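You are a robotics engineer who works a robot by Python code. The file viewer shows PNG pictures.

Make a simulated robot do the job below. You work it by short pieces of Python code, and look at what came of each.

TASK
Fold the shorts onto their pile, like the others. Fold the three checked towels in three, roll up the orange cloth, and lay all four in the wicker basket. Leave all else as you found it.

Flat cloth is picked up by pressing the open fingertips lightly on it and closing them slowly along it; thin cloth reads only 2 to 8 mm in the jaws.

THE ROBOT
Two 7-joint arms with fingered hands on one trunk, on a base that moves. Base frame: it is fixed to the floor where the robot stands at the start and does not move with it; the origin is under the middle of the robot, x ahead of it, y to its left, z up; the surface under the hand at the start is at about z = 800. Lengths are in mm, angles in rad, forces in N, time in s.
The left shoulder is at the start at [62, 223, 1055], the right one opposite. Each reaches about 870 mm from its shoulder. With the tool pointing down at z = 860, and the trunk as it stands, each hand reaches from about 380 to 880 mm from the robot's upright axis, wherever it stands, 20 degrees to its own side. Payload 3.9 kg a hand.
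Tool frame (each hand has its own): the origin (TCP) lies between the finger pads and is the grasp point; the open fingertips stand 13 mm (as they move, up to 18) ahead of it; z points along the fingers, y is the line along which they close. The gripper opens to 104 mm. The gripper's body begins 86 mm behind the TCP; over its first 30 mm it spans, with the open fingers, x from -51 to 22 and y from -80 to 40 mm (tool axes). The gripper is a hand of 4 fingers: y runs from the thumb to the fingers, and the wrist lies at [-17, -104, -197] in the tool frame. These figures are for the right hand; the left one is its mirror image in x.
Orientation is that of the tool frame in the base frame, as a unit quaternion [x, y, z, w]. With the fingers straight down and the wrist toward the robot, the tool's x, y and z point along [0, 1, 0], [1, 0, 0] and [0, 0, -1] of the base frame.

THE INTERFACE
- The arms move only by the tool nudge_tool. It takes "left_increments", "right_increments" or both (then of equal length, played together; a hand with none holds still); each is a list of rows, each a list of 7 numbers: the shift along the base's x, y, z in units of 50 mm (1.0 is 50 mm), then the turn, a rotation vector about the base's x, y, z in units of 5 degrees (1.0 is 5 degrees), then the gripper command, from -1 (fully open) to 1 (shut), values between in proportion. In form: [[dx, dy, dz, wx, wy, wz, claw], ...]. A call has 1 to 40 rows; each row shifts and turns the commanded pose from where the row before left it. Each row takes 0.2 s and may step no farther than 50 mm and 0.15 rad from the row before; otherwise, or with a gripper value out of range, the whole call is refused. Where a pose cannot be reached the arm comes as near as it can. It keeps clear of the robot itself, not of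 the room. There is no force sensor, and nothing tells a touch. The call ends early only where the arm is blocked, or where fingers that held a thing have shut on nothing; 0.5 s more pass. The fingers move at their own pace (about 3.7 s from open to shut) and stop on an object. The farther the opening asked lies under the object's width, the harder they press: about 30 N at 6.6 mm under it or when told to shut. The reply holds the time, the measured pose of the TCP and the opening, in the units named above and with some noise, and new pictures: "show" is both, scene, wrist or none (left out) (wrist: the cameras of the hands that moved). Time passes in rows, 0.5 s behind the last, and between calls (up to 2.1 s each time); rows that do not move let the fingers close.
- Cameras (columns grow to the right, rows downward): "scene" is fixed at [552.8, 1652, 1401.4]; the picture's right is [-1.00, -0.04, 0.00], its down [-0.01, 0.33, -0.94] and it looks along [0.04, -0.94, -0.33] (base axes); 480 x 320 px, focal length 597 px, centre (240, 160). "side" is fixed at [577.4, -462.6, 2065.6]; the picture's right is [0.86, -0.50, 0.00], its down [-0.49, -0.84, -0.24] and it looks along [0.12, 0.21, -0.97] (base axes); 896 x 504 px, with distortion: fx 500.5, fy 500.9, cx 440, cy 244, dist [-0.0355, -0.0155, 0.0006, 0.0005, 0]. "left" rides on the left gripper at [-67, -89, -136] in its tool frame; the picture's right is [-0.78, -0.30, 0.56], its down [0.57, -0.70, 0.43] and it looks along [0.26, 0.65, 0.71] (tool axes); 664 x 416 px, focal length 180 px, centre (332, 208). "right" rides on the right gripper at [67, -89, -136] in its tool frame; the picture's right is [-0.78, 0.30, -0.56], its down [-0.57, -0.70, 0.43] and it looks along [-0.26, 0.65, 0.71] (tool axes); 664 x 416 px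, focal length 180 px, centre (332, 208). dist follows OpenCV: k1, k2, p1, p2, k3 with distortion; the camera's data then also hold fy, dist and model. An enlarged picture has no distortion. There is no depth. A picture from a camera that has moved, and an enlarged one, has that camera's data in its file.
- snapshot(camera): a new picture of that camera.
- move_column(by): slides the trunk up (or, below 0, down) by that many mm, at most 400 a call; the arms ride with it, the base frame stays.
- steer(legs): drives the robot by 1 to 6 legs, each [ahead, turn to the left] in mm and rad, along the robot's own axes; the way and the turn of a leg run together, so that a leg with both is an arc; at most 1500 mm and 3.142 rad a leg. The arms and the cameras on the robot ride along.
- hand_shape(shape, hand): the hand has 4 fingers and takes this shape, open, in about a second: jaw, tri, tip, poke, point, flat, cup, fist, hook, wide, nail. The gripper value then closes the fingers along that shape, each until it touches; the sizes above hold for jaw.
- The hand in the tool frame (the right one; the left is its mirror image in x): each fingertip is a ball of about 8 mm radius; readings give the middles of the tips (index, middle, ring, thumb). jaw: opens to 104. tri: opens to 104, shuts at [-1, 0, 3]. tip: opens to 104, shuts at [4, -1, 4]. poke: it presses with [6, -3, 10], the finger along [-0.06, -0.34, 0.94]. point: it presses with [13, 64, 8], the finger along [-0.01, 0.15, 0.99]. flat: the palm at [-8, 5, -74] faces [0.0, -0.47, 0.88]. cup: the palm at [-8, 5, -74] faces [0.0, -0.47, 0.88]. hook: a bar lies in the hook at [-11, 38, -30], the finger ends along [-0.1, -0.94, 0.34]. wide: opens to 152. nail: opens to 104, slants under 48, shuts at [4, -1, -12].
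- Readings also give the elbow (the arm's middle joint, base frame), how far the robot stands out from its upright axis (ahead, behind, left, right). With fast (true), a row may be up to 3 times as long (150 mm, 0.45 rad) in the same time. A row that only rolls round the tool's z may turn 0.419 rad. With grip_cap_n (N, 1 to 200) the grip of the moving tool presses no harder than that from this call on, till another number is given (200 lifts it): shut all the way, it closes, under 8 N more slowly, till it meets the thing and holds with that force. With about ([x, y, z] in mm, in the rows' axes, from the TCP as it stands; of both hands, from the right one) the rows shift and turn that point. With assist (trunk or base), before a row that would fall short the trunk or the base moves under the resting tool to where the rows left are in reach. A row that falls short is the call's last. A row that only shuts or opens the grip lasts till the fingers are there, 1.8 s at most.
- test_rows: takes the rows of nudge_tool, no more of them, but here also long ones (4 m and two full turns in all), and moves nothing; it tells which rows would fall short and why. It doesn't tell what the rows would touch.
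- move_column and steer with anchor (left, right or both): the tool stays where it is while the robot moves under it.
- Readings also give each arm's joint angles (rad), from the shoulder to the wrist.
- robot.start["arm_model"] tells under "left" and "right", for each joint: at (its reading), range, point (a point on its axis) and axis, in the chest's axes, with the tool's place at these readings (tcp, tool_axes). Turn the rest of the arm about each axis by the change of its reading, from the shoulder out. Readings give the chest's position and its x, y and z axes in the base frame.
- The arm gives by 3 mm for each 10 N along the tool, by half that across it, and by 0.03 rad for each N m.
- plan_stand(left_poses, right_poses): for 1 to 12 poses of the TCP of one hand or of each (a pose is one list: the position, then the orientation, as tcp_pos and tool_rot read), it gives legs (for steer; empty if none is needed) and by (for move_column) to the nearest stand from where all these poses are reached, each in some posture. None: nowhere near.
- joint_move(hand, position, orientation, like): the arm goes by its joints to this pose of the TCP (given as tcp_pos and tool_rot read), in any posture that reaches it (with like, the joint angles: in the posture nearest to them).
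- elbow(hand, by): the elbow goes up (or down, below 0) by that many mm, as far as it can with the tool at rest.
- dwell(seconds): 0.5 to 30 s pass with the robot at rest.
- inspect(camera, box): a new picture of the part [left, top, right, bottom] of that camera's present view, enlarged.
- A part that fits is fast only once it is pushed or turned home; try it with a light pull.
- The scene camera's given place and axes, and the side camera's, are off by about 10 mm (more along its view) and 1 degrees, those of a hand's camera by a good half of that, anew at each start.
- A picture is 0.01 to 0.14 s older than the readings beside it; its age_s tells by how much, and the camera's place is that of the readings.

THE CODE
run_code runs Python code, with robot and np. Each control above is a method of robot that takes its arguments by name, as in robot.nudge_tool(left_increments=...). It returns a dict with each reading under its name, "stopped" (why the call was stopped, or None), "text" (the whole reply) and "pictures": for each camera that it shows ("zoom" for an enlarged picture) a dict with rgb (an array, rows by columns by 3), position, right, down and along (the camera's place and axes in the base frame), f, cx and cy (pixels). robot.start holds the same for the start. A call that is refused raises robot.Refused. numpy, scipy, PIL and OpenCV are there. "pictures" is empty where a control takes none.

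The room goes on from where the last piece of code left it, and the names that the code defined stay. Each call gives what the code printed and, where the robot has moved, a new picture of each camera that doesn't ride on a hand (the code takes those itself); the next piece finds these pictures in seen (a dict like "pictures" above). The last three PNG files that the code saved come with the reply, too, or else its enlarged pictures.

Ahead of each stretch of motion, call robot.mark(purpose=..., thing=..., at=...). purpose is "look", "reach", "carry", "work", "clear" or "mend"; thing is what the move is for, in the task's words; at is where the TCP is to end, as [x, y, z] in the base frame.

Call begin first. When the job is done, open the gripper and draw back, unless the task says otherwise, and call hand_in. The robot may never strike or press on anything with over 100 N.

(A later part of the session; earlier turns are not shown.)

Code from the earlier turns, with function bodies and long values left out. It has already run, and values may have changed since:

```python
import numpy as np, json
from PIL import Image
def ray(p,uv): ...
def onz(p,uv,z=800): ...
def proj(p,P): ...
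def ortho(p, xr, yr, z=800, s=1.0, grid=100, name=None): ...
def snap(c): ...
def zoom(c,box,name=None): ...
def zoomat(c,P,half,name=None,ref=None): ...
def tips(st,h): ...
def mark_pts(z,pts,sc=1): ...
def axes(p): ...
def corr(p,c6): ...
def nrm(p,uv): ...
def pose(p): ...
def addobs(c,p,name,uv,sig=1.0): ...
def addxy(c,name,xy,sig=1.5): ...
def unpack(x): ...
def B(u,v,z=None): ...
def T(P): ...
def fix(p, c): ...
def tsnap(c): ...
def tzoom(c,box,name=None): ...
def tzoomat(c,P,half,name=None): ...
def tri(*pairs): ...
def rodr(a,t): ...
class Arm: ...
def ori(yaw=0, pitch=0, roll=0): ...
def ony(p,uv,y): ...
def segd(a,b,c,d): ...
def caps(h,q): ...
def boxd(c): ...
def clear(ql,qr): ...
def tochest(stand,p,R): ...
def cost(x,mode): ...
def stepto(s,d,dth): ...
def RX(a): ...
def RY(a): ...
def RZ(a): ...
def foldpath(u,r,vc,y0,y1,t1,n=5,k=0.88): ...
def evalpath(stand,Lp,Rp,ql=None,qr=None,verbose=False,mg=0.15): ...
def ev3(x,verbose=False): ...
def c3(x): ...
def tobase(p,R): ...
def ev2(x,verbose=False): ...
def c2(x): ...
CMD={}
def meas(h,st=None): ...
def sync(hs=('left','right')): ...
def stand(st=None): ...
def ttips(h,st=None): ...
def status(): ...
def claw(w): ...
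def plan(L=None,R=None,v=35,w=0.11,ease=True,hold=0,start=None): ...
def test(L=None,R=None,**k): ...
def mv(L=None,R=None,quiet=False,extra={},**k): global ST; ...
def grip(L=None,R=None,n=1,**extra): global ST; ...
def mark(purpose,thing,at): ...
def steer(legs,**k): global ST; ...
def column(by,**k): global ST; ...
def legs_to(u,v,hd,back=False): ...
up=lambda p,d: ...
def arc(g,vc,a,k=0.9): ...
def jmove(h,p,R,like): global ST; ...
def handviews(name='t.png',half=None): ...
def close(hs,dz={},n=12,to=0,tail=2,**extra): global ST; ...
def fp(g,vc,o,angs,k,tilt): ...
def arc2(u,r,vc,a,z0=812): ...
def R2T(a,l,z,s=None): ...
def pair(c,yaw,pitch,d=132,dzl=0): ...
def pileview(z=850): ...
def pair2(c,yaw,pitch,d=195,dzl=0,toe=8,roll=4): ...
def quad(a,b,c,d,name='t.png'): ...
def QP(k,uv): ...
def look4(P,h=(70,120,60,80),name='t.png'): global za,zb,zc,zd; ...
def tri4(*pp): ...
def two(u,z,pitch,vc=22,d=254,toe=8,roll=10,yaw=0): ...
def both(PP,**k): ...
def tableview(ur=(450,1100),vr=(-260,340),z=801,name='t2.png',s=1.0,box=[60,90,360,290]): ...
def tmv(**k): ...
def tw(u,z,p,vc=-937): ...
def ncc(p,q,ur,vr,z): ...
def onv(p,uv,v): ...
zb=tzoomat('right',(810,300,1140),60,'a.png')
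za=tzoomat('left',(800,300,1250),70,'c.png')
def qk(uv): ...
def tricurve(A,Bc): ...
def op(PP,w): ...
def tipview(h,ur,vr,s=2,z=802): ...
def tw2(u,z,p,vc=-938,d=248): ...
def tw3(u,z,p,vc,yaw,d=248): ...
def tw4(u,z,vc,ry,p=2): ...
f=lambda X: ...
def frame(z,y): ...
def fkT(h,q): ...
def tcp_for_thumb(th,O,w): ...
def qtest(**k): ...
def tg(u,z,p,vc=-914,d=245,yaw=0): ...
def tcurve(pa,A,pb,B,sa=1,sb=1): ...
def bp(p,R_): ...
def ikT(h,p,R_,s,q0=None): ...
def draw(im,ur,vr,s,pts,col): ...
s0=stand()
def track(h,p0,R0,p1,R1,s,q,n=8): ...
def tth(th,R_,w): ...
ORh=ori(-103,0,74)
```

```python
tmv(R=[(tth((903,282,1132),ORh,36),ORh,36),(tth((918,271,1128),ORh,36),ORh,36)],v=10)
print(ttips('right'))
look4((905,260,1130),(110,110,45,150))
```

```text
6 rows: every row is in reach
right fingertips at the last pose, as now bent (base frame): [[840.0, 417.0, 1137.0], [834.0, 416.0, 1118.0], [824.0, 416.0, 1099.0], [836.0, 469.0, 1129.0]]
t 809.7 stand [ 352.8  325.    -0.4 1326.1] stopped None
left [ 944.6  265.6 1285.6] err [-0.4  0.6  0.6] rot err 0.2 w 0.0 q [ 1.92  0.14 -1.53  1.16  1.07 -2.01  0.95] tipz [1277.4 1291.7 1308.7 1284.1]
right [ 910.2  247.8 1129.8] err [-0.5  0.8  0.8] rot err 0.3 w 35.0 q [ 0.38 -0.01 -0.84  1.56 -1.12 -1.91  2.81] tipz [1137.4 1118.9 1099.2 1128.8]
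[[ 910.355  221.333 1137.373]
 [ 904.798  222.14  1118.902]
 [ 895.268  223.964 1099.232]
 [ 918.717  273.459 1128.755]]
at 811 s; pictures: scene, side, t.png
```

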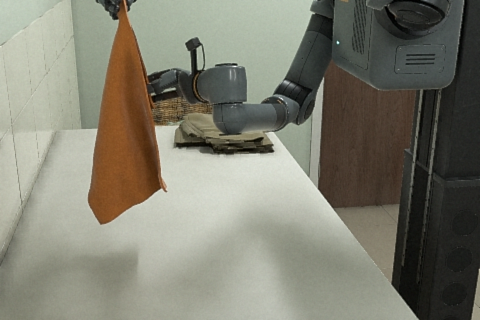

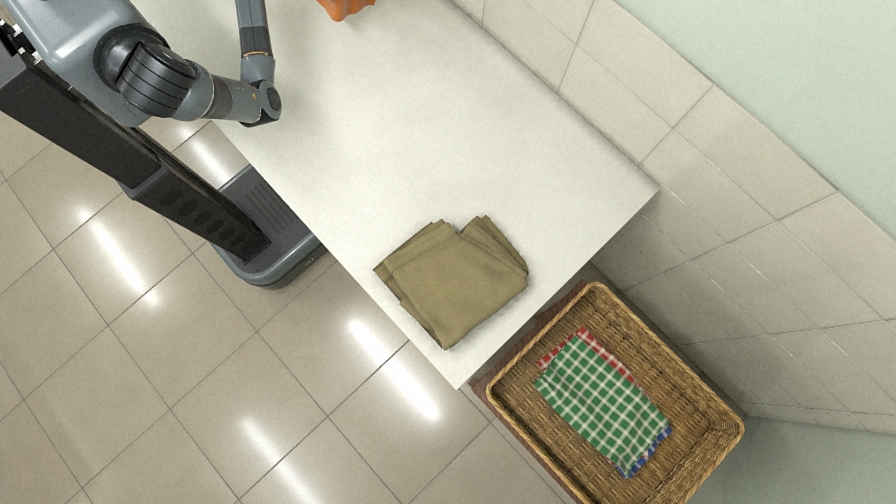

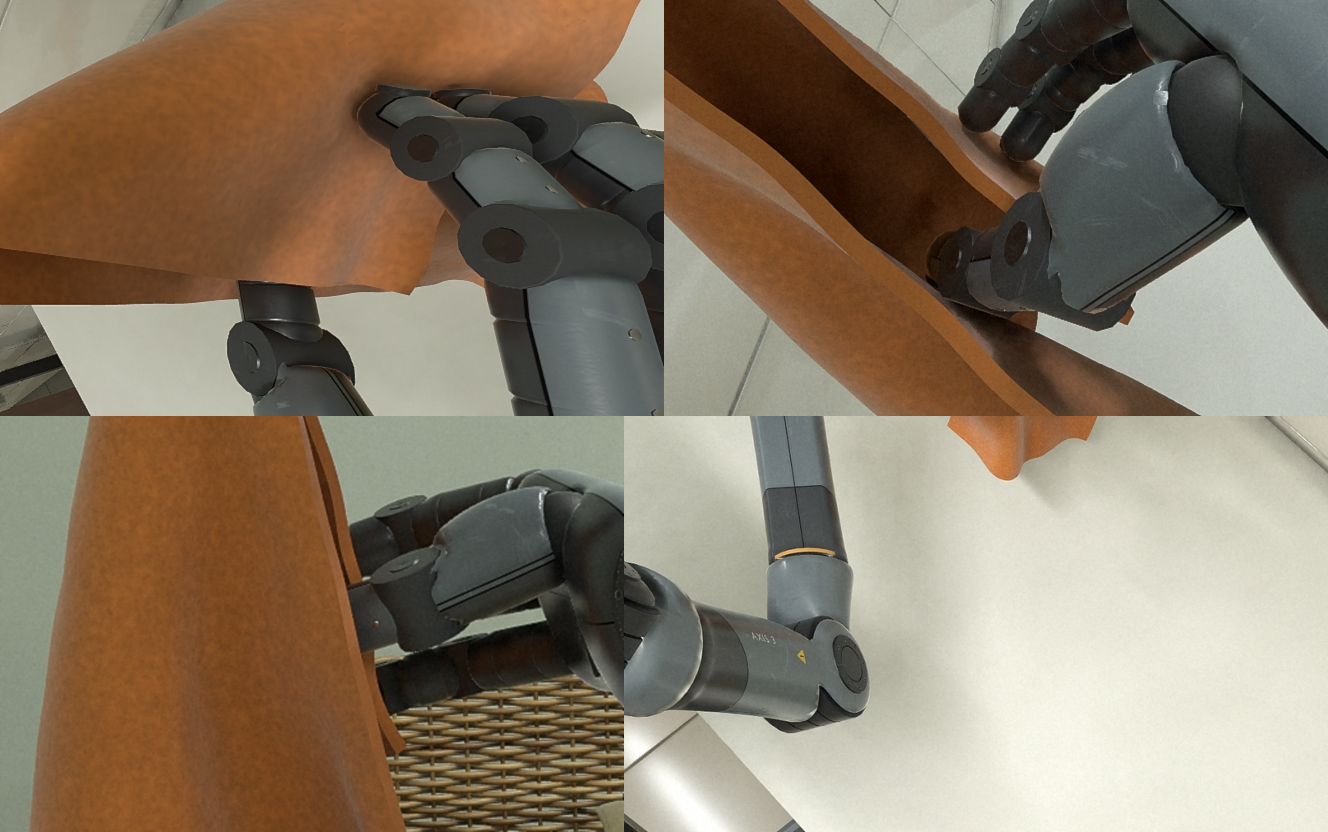

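```python
p0=CMD['right'][0]
mv(R=[(p0+[7,-1,-2],ORh,0)],v=4,hold=0,quiet=True)
grip(R=0,n=1)
look4((905,250,1130),(110,110,45,150))
```

```text
t 814.9 stand [ 352.7  325.1   -0.4 1326.1] stopped None
left [ 944.5  265.6 1285.6] err [-0.5  0.6  0.6] rot err 0.2 w 0.0 q [ 1.92  0.14 -1.53  1.16  1.07 -2.01  0.95] tipz [1277.4 1291.7 1308.7 1284.1]
right [ 917.3  245.9 1127.9] err [-0.3 -0.1  0.9] rot err 0.3 w 0.0 q [ 0.39 -0.01 -0.83  1.54 -1.12 -1.89  2.82] tipz [1133.7 1115.4 1098.5 1126.8]
at 816 s; pictures: scene, side, t.png
```

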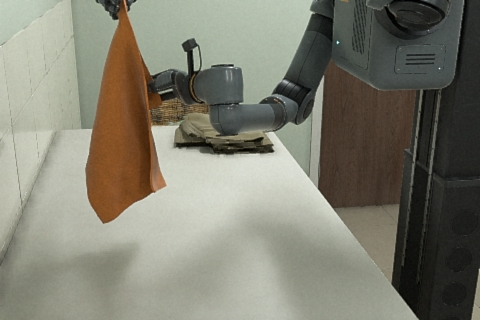

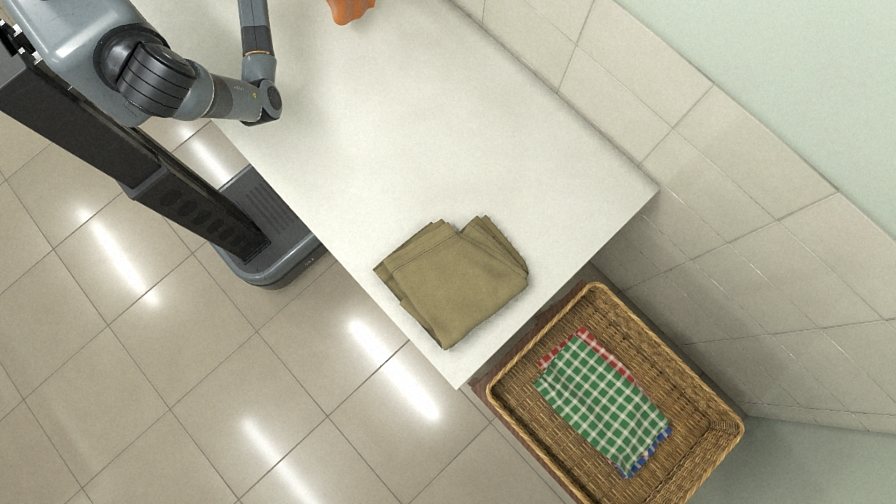

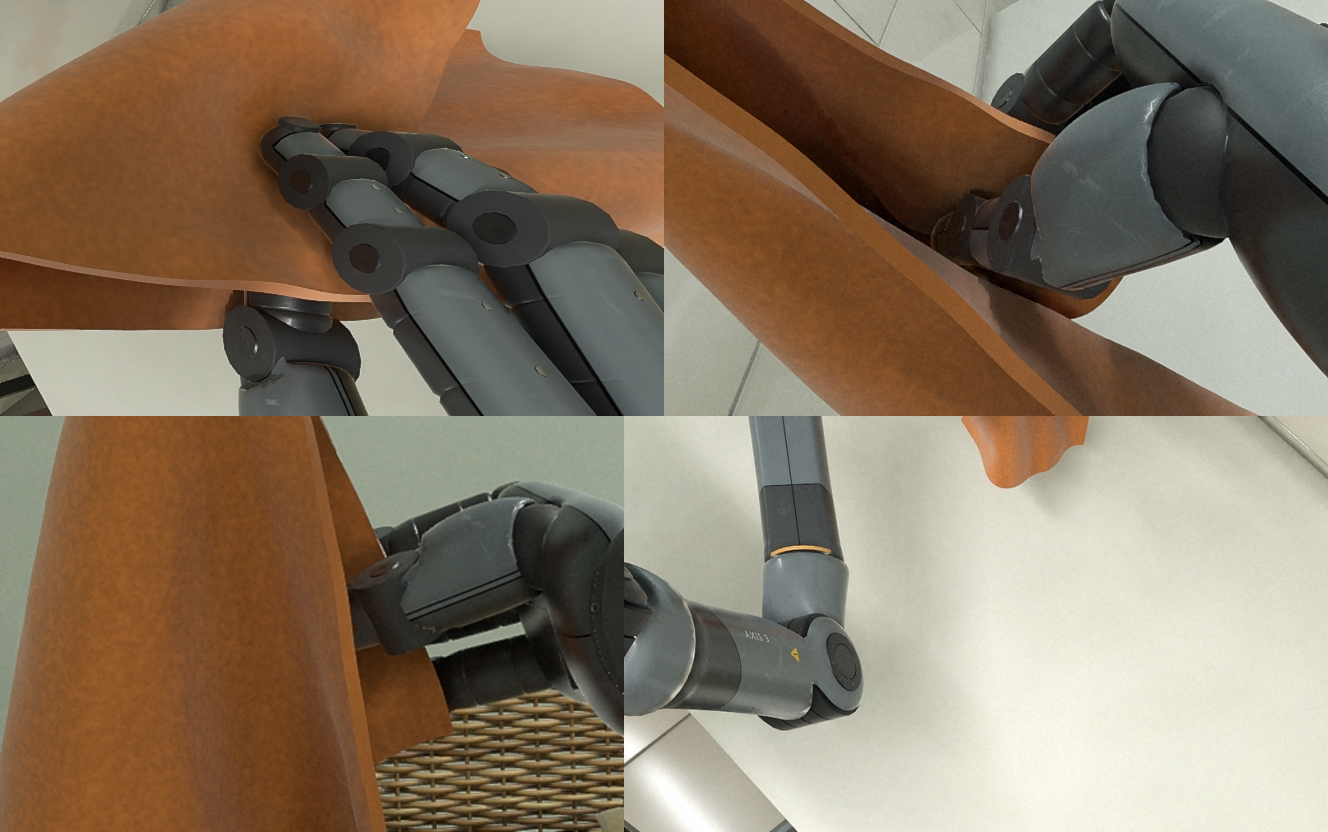

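```python
mark('work','orange cloth',(900,300,1295))
Lf,Rf=two(900,1295,14,vc=300,d=180,toe=11,roll=6)
Lp=[((930,335,1283),ori(-12,4,32),0),((910,375,1285),ori(-14,10,10),0),(Lf[0],Lf[1],0)]
Rp=[((905,222,1150),ori(-68,0,60),0),((900,212,1218),ori(-26,6,33),0),(Rf[0],Rf[1],0)]
r=test(L=Lp,R=Rp,v=28,w=0.1)
rows,tr,end=plan(Lp,Rp,v=28,w=0.1)
print([int(np.linalg.norm(a[0]-b[0])) for a,b in zip(tr['left'],tr['right'])])
```

```text
25 rows: every row is in reach
left fingertips at the last pose, as now bent (base frame): [[797.0, 572.0, 1292.0], [796.0, 590.0, 1292.0], [791.0, 608.0, 1293.0], [784.0, 580.0, 1291.0]]
right fingertips at the last pose, as now bent (base frame): [[833.0, 412.0, 1293.0], [839.0, 395.0, 1291.0], [843.0, 377.0, 1293.0], [825.0, 400.0, 1290.0]]
[161, 162, 164, 167, 170, 172, 175, 176, 177, 178, 178, 178, 177, 177, 177, 176, 176, 176, 176, 177, 177, 178, 179, 179, 179]
at 816 s; pictures: scene, side
```

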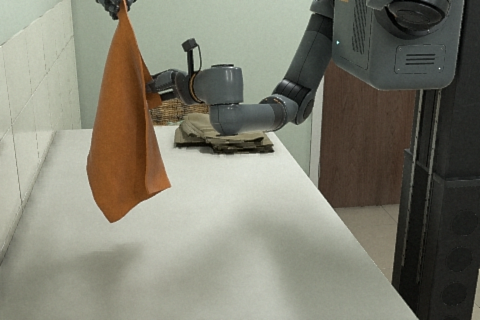

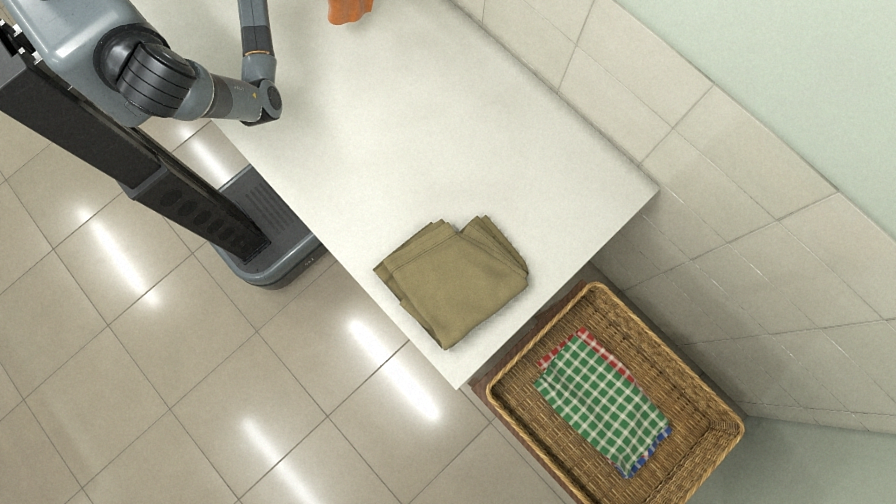

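```python
mv(L=Lp,R=Rp,v=28,w=0.1,hold=2)
look4((900,300,1130),(260,260,170,200))
```

```text
t 824.2 stand [ 352.8  325.1   -0.4 1326.7] stopped None
left [ 899.4  389.8 1294.8] err [-0.6 -0.2 -0.2] rot err 0.3 w 0.0 q [ 1.42  1.3  -1.08  2.35  1.   -1.24  1.33] tipz [1292.2 1291.9 1292.3 1289.4]
right [ 900.1  210.2 1295.5] err [0.1 0.2 0.5] rot err 0.3 w 0.0 q [ 0.78  0.72 -0.34  2.3   0.69 -1.74  0.82] tipz [1293.7 1291.5 1294.4 1289.8]
at 825 s; pictures: scene, side, t.png
```

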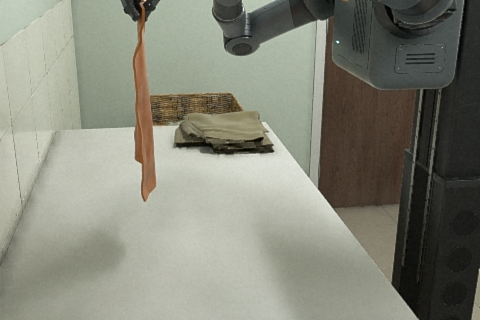

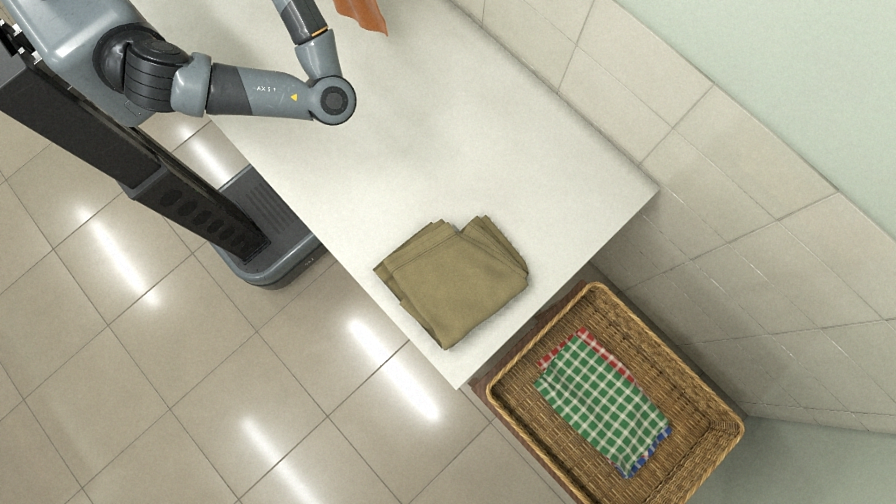

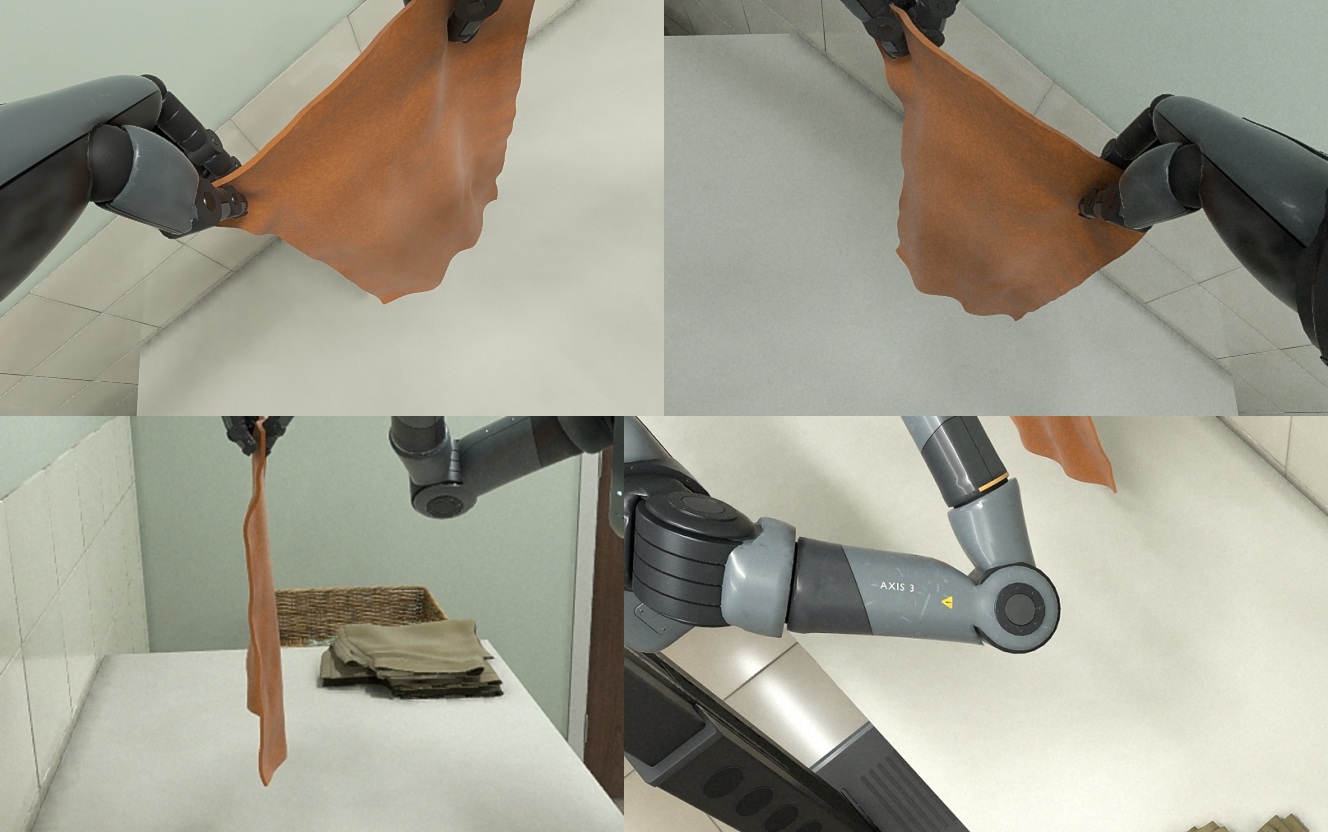

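```python
tri4((384,303),(897,250),(266,786))
tri4((497,198),(1017,320),(1116,492))
tri4((384,303),(266,786))
tri4((1017,320),(1116,492))
look4((900,300,1290),(330,330,60,200))
```

```text
[906.8 362.6 923.3] [6.6, 2.4, 4.6]
[920.6 132.5 949. ] [7.3, 2.8, 4.9]
[905.9 364.3 924.1] [5.5, 5.5]
[923.1 131.1 952.5] [1.3, 1.3]
at 825 s; pictures: t.png
```

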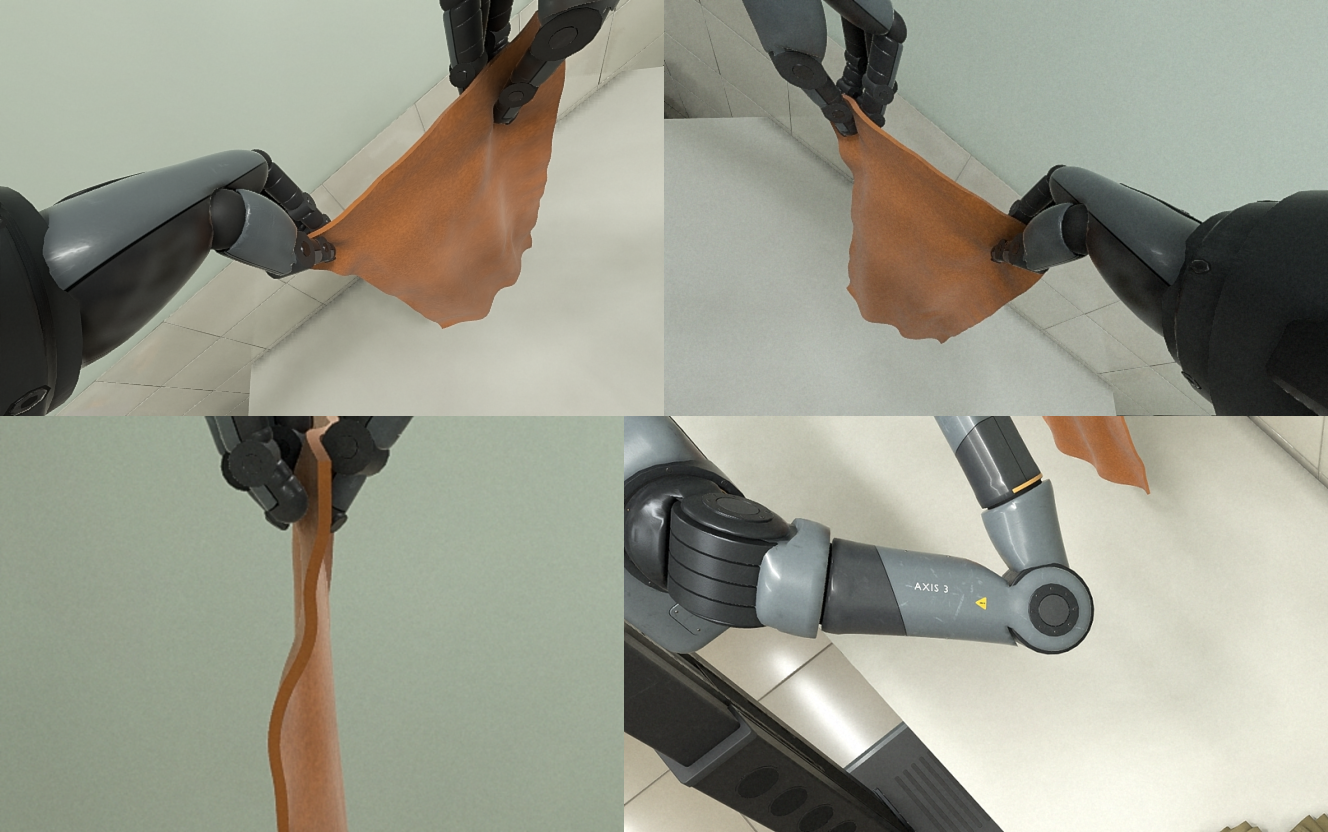

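```python
mark('work','orange cloth',(570,300,828))
steer([(-150,0)])
def oc(u,z,p,ang,vc=300,d=180,k=10):
    l,r=two(u,z,p,vc=vc,d=d,toe=11,roll=6); t=np.array([np.sin(np.radians(ang)),0,-np.cos(np.radians(ang))])
    return (l[0]-k*t,l[1]),(r[0]+k*t,r[1])
PP=[oc(860,1235,14,0),oc(930,1178,13,0)]
PL=[oc(912,1150,14,5),oc(858,1110,16,15),oc(780,1040,20,25),oc(690,950,25,35),oc(615,875,30,55),oc(570,828,32,80)]
test(**both(PP+PL),v=30)
```

```text
t 826.6 stand [ 202.7  326.    -0.3 1326.6] stopped None
left [ 749.3  391.4 1294.3] err [0. 0. 0.] rot err 0.0 w 0.0 q [ 1.42  1.3  -1.08  2.35  1.01 -1.24  1.32] tipz [1291.7 1291.4 1291.8 1288.9]
right [ 750.   211.3 1294. ] err [0. 0. 0.] rot err 0.0 w 0.0 q [ 0.78  0.72 -0.34  2.3   0.69 -1.74  0.82] tipz [1292.1 1290.  1293.  1288.4]
27 rows: every row is in reach
left fingertips at the last pose, as now bent (base frame): [[465.0, 496.0, 829.0], [463.0, 514.0, 830.0], [458.0, 532.0, 831.0], [453.0, 504.0, 824.0]]
right fingertips at the last pose, as now bent (base frame): [[519.0, 341.0, 826.0], [526.0, 324.0, 825.0], [529.0, 306.0, 828.0], [514.0, 330.0, 821.0]]
at 827 s; pictures: scene, side
```

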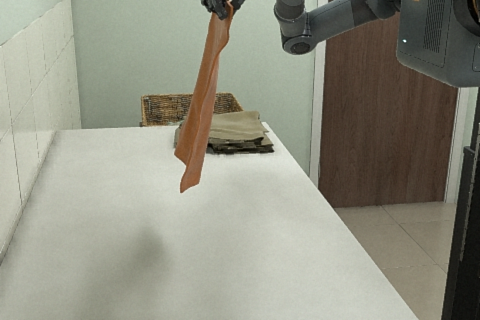

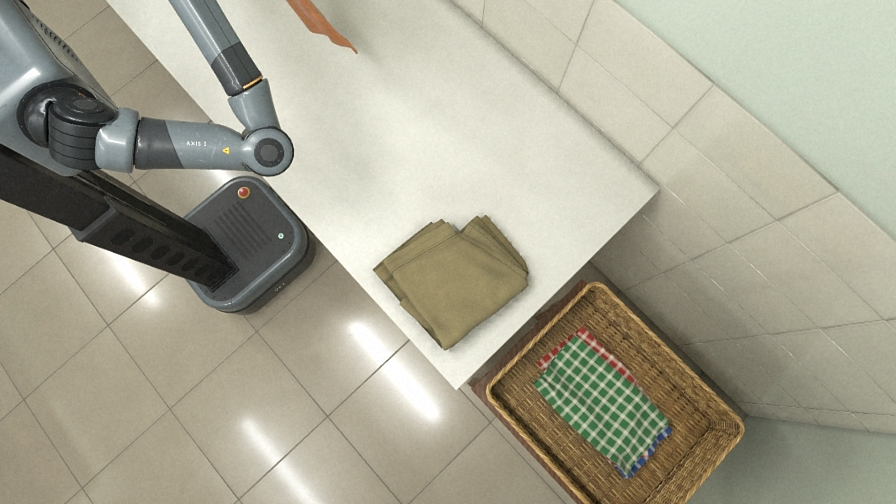

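```python
mv(**both(PP),v=18)
for i in range(3):
    z_=tzoomat('scene',(930,300,900),90); globals()['s%d'%i]=z_['rgb']
look4((930,300,850),(200,200,100,120))
Image.fromarray(np.hstack([s0,s1,s2])).save('s.png')
```

```text
t 832.2 stand [ 200.6  326.2   -0.3 1324.3] stopped None
left [ 927.4  390.2 1189.3] err [-2.6  0.2  1.3] rot err 0.2 w 0.0 q [ 1.35  0.91 -1.26  1.64  0.86 -0.93  1.08] tipz [1186.7 1186.2 1186.6 1184. ]
right [ 928.2  210.8 1169.2] err [-1.8  0.8  1.2] rot err 0.5 w 0.0 q [ 0.86  0.58 -0.55  1.6   0.56 -1.21  0.6 ] tipz [1167.3 1165.1 1168.1 1163.6]
at 834 s; pictures: scene, side, t.png, s.png
```

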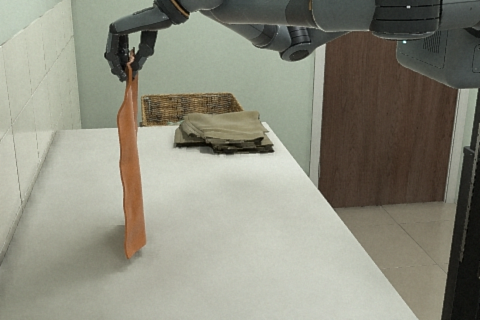

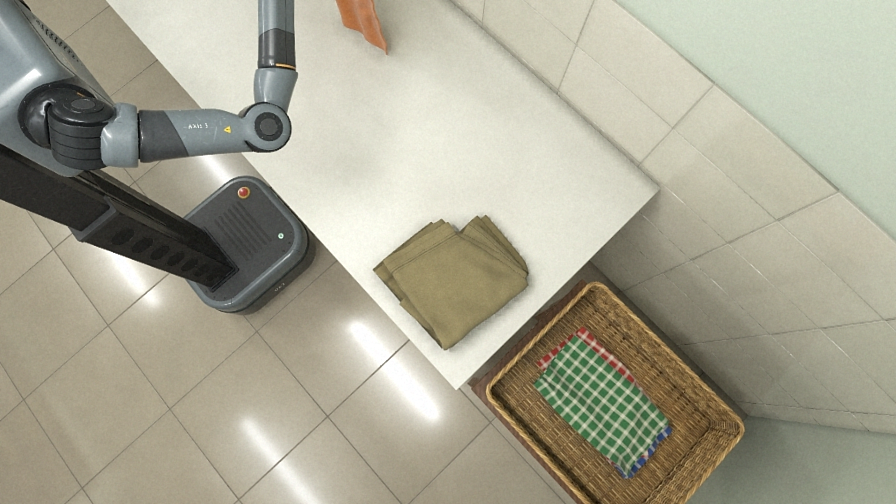

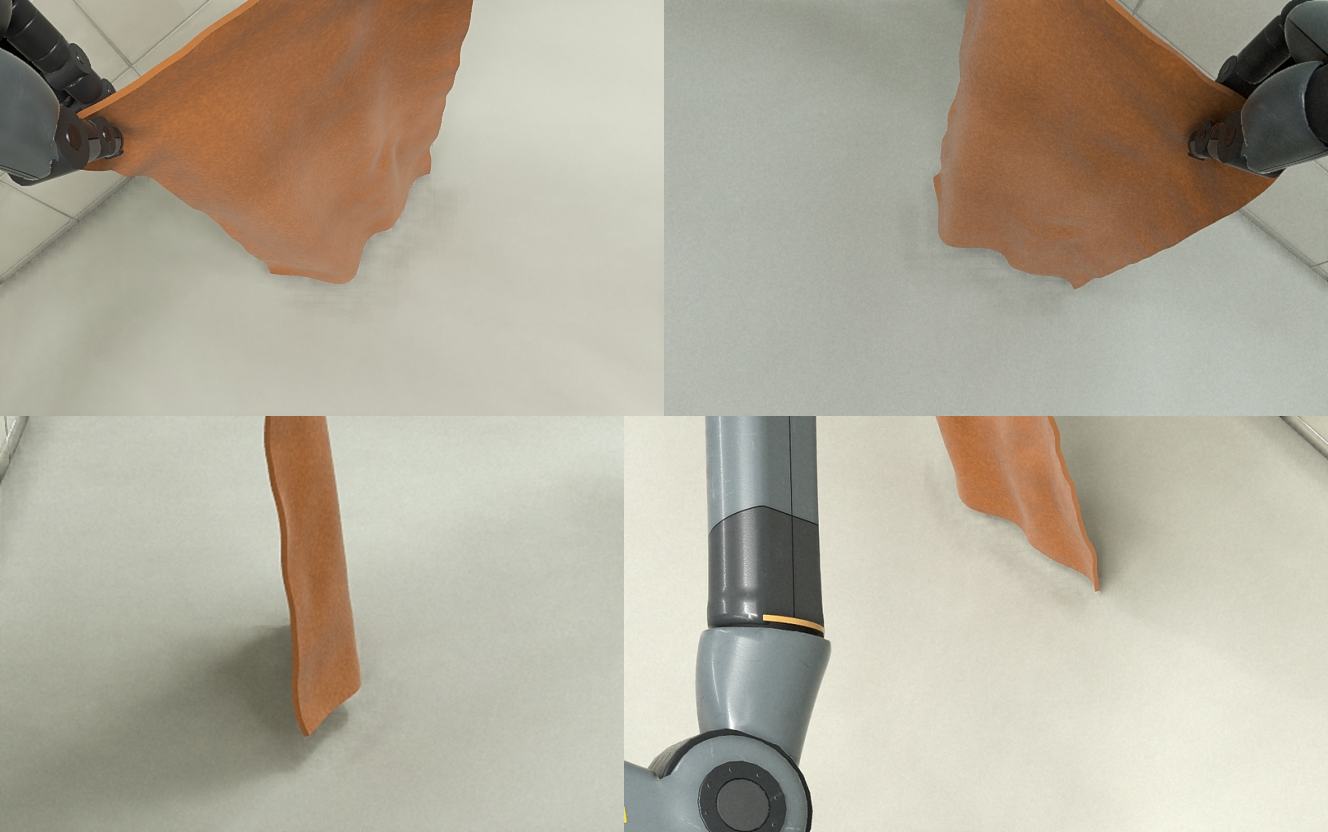

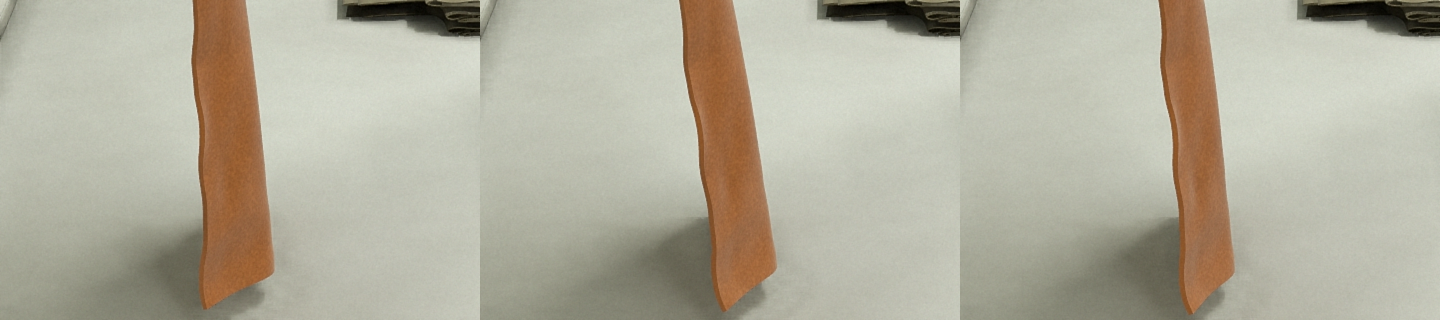

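```python
mv(**both(PL),v=26)
look4((730,300,800),(330,330,130,130))
p=tsnap('side'); ortho(p,(480,1000),(100,500),802,1.6,50,'o.png')
```

```text
t 841.8 stand [ 199.5  326.6   -0.3 1326.6] stopped None
left [555.9 389.9 831.5] err [-4.3 -0.1  1.8] rot err 0.6 w 0.0 q [ 0.32  0.83 -1.7   1.78 -1.1  -1.2   2.13] tipz [830.6 830.8 830.8 825. ]
right [574.9 211.7 828. ] err [-5.   1.7  1.7] rot err 0.2 w 0.0 q [-0.5   0.55 -0.62  1.74 -1.82 -0.36  2.13] tipz [827.6 826.  828.9 821.1]
at 842 s; pictures: scene, side, t.png, o.png
```

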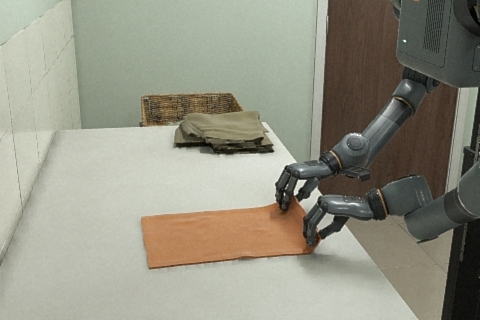

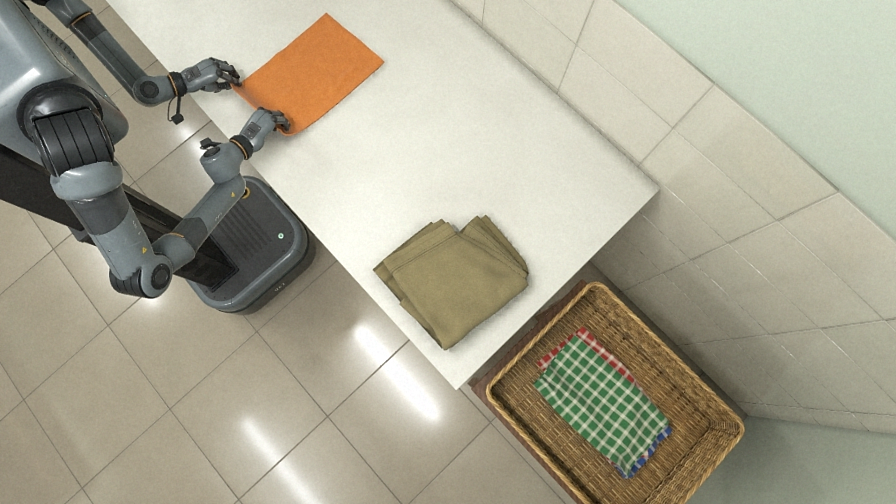

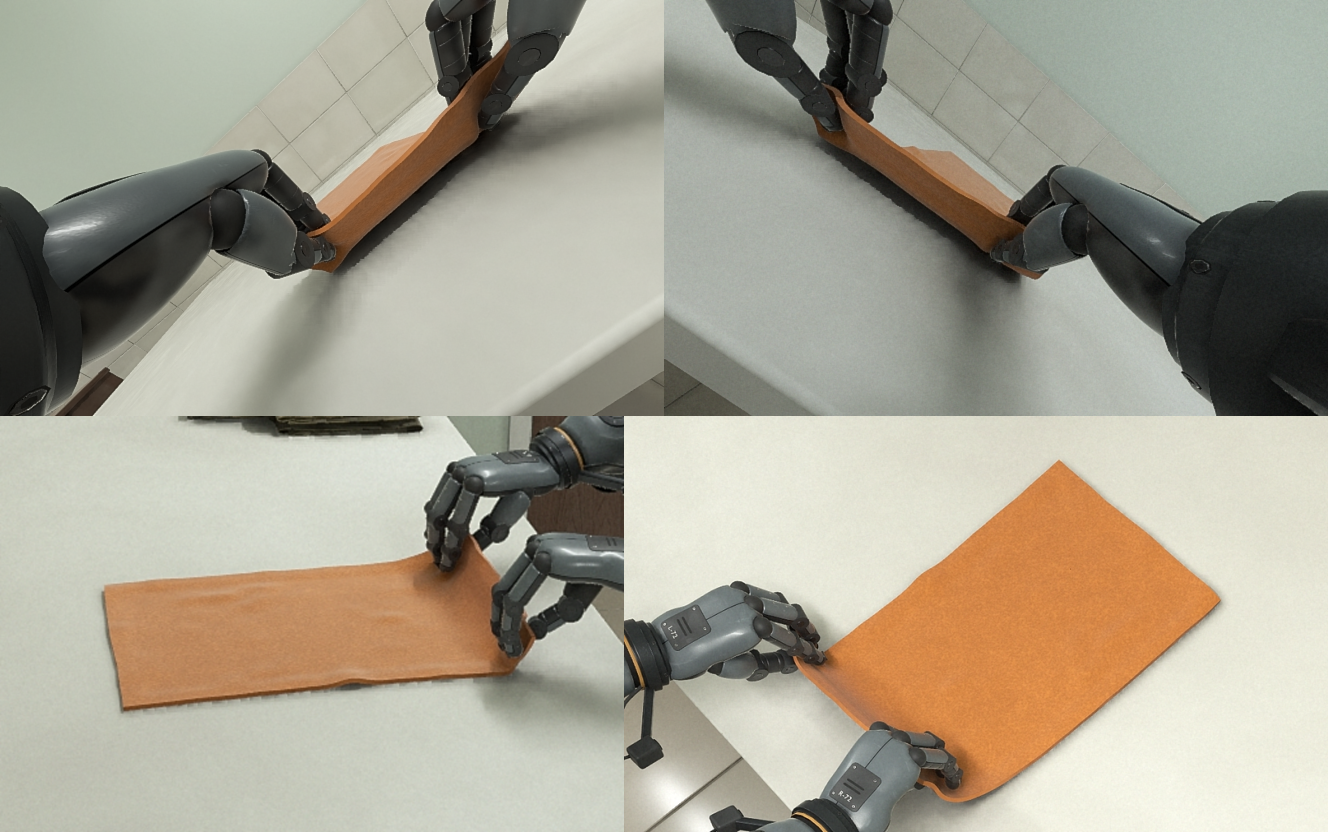

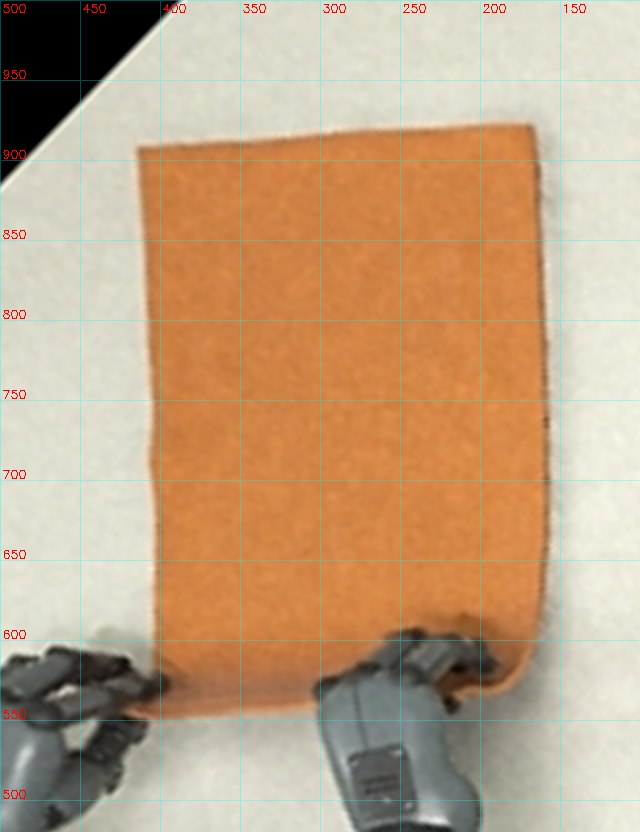

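```python
mark('clear','orange cloth',(535,300,880))
A_=op([oc(560,826,32,80),oc(532,828,32,85),oc(530,880,28,85)],34)
def fe(z,u=892,p=1,d=200): return two(u,z,p,vc=290,d=d,toe=0,roll=2,yaw=3.3)
B_=op([two(700,905,14,vc=295,d=200,toe=4,roll=4),fe(865,880,2)],40)
print(qtest(**both(A_+B_+op([fe(811)],40)),v=30))
```

```text
(True, 'every row is in reach\nleft fingertips at the last pose, as now bent (base frame): [[783.0, 570.0, 808.0], [777.0, 587.0, 808.0], [768.0, 603.0, 810.0], [769.0, 575.0, 809.0]]\nright fingertips at the last pose, as now bent (base frame): [[834.0, 391.0, 809.0], [837.0, 373.0, 807.0], [839.0, 355.0, 812.0], [825.0, 381.0, 808.0]]')
at 842 s; pictures: scene, side
```

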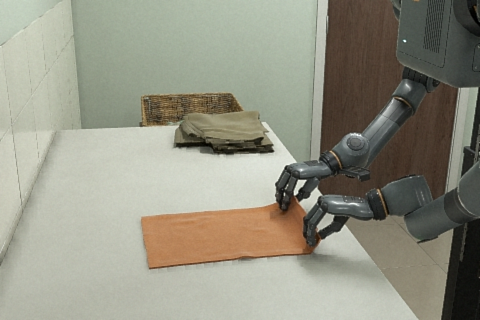

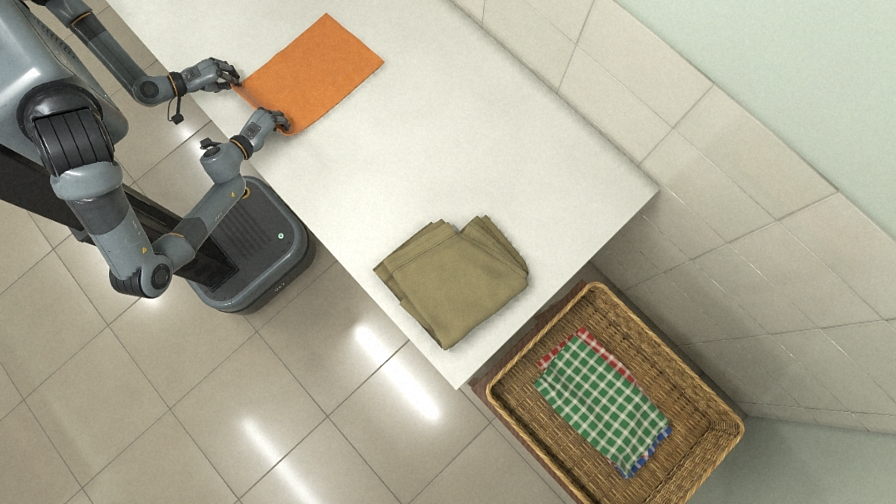

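```python
grip(L=34,R=34,n=1)
mv(**both(A_[1:]),v=25,quiet=True)
mark('reach','orange cloth',(865,290,880))
mv(**both(B_),v=40)
look4((900,290,802),(260,260,130,130))
p=tsnap('side'); ims=[ortho(p,(480,1000),(100,500),802,1.6,50)]
Image.fromarray(ims[0]).save('o.png')
```

```text
t 843.2 stand [ 200.2  326.1   -0.3 1326.5] stopped None
left [557.3 390.6 831.2] err [-2.9  0.6  1.5] rot err 0.4 w 35.0 q [ 0.32  0.83 -1.69  1.78 -1.1  -1.2   2.13] tipz [839.9 842.3 844.2 815.1]
right [576.6 209.8 828. ] err [-3.2 -0.2  1.7] rot err 0.1 w 33.6 q [-0.49  0.55 -0.62  1.74 -1.82 -0.36  2.13] tipz [837.  837.3 841.2 811.5]
t 848.2 stand [ 199.9  326.1   -0.3 1327.5] stopped None
left [871.  390.4 866.3] err [-3.2  0.5  1.3] rot err 0.4 w 39.5 q [ 0.9   0.52 -1.39  1.24  0.35 -0.86  1.47] tipz [863.5 863.1 865.8 862. ]
right [882.8 190.1 866.5] err [-3.  -0.   1.5] rot err 0.4 w 38.6 q [ 0.56  0.37 -0.71  1.2   0.23 -0.84  0.74] tipz [863.5 863.1 866.2 863.1]
at 848 s; pictures: scene, side, t.png, o.png
```

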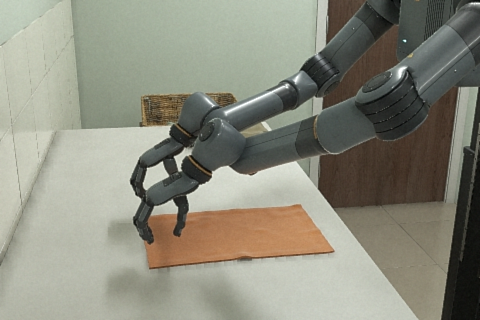

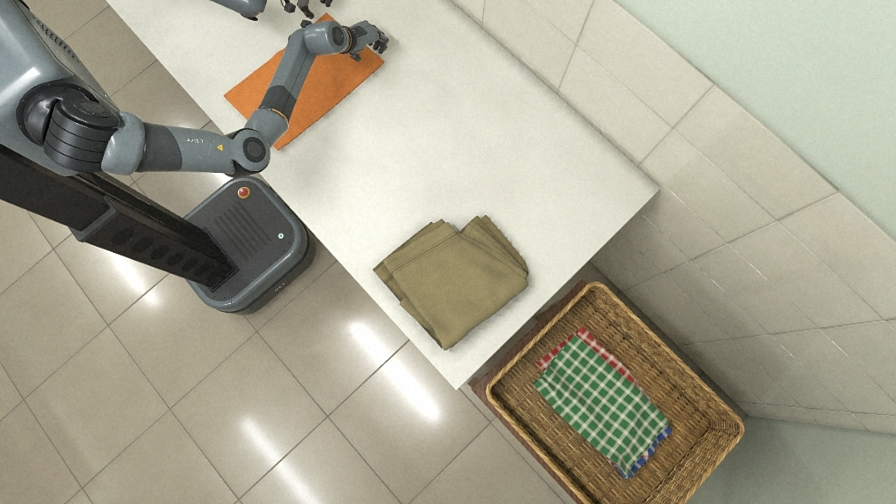

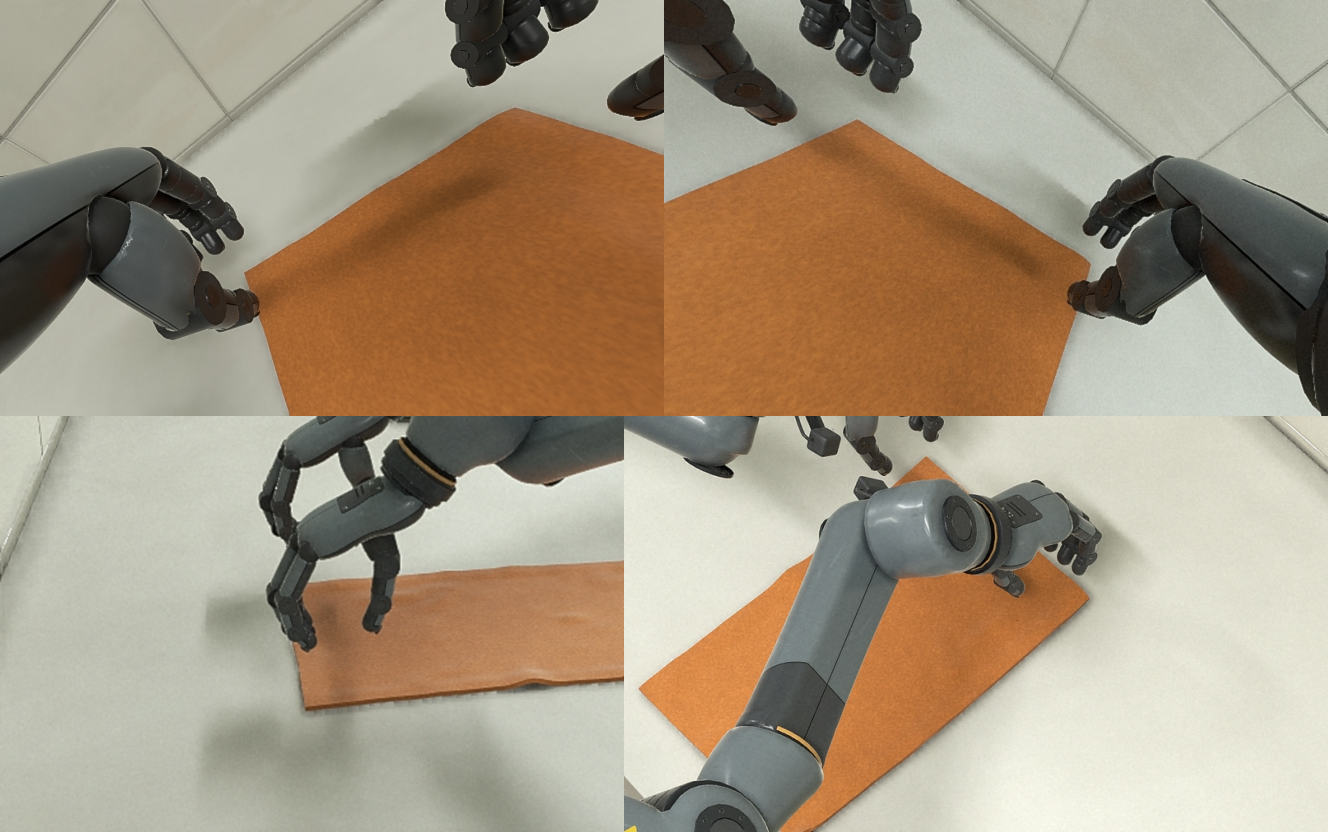

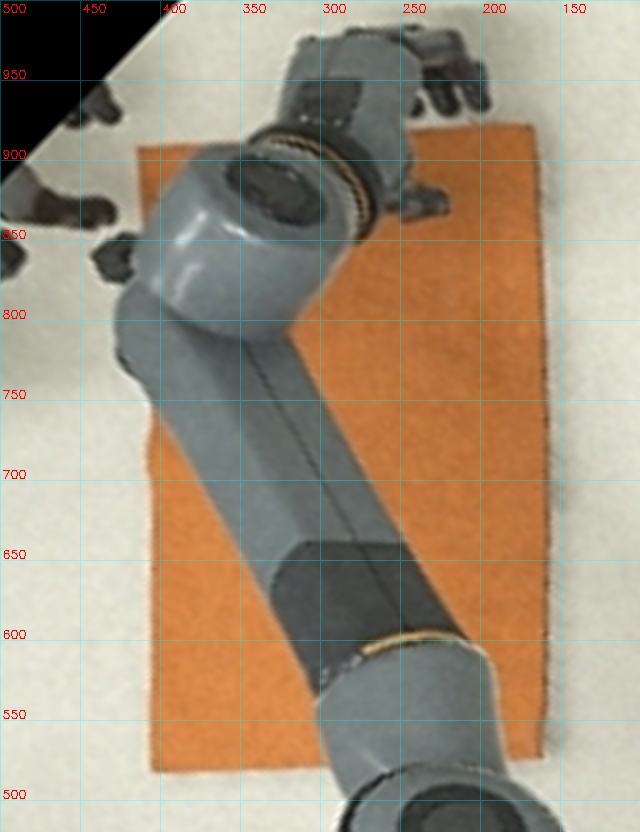

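```python
sync()
for q in ((245,273),(300,240),(375,190),(515,108)): print('L',onz(za,q,803), onz(za,q,800))
for q in ((1090,263),(1040,232),(970,190),(857,120)): print('R',onz(zb,QP(1,q),803), onz(zb,QP(1,q),806))
tri4((245,273),(857,120)); tri4((515,108),(1090,263))
print(ttips('left')); print(ttips('right'))
```

```text
L [900.945 413.073 803.   ] [902.797 414.477 800.   ]
L [903.538 350.126 803.   ] [905.432 350.509 800.   ]
L [910.894 274.678 803.   ] [912.907 273.836 800.   ]
L [913.173 169.073 803.   ] [915.223 166.518 800.   ]
R [921.111 164.939 803.   ] [919.051 166.198 806.   ]
R [917.209 229.57  803.   ] [915.207 229.868 806.   ]
R [911.203 306.939 803.   ] [909.289 306.087 806.   ]
R [905.069 410.182 803.   ] [903.247 407.795 806.   ]
[910.7 419.4 790.4] [1.7, 1.7]
[919.9 164.1 799. ] [3.3, 3.3]
[[899.579 382.591 863.48 ]
 [898.085 402.838 863.113]
 [897.139 423.631 865.756]
 [842.441 388.438 862.044]]
[[910.69  200.545 863.501]
 [911.927 181.287 863.063]
 [912.441 159.842 866.214]
 [854.169 188.364 863.111]]
at 848 s; pictures: none, as the robot has not moved
```

```python
OL=ori(3.5,1,-2); OR=ori(3.5,1.7,2)
mark('reach','orange cloth',(867,390,810))
tmv(L=[((867,390,830),OL,40),((867,390,810),OL,40)],R=[((884,190,832),OR,40),((884,190,812.5),OR,40)],v=22)
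quad(tzoomat('left',(875,390,803),70),tzoomat('right',(890,190,803),70),tzoomat('scene',(880,300,810),60),tzoomat('side',(880,290,803),80))
```

```text
5 rows: every row is in reach
left fingertips at the last pose, as now bent (base frame): [[790.0, 570.0, 807.0], [784.0, 589.0, 807.0], [778.0, 610.0, 808.0], [733.0, 563.0, 806.0]]
right fingertips at the last pose, as now bent (base frame): [[845.0, 397.0, 810.0], [850.0, 378.0, 809.0], [856.0, 357.0, 812.0], [793.0, 372.0, 809.0]]
t 849.7 stand [ 198.4  326.1   -0.3 1326.6] stopped None
left [867.  389.7 811.7] err [-0.  -0.3  1.7] rot err 0.2 w 39.5 q [ 0.87  0.41 -1.45  1.02  0.34 -0.74  1.5 ] tipz [808.2 808.  810.7 808.2]
right [884.5 190.2 815. ] err [0.5 0.2 2.5] rot err 0.3 w 39.5 q [ 0.59  0.29 -0.74  0.96  0.21 -0.69  0.74] tipz [811.7 810.9 814.7 811.9]
at 850 s; pictures: scene, side, t.png
```

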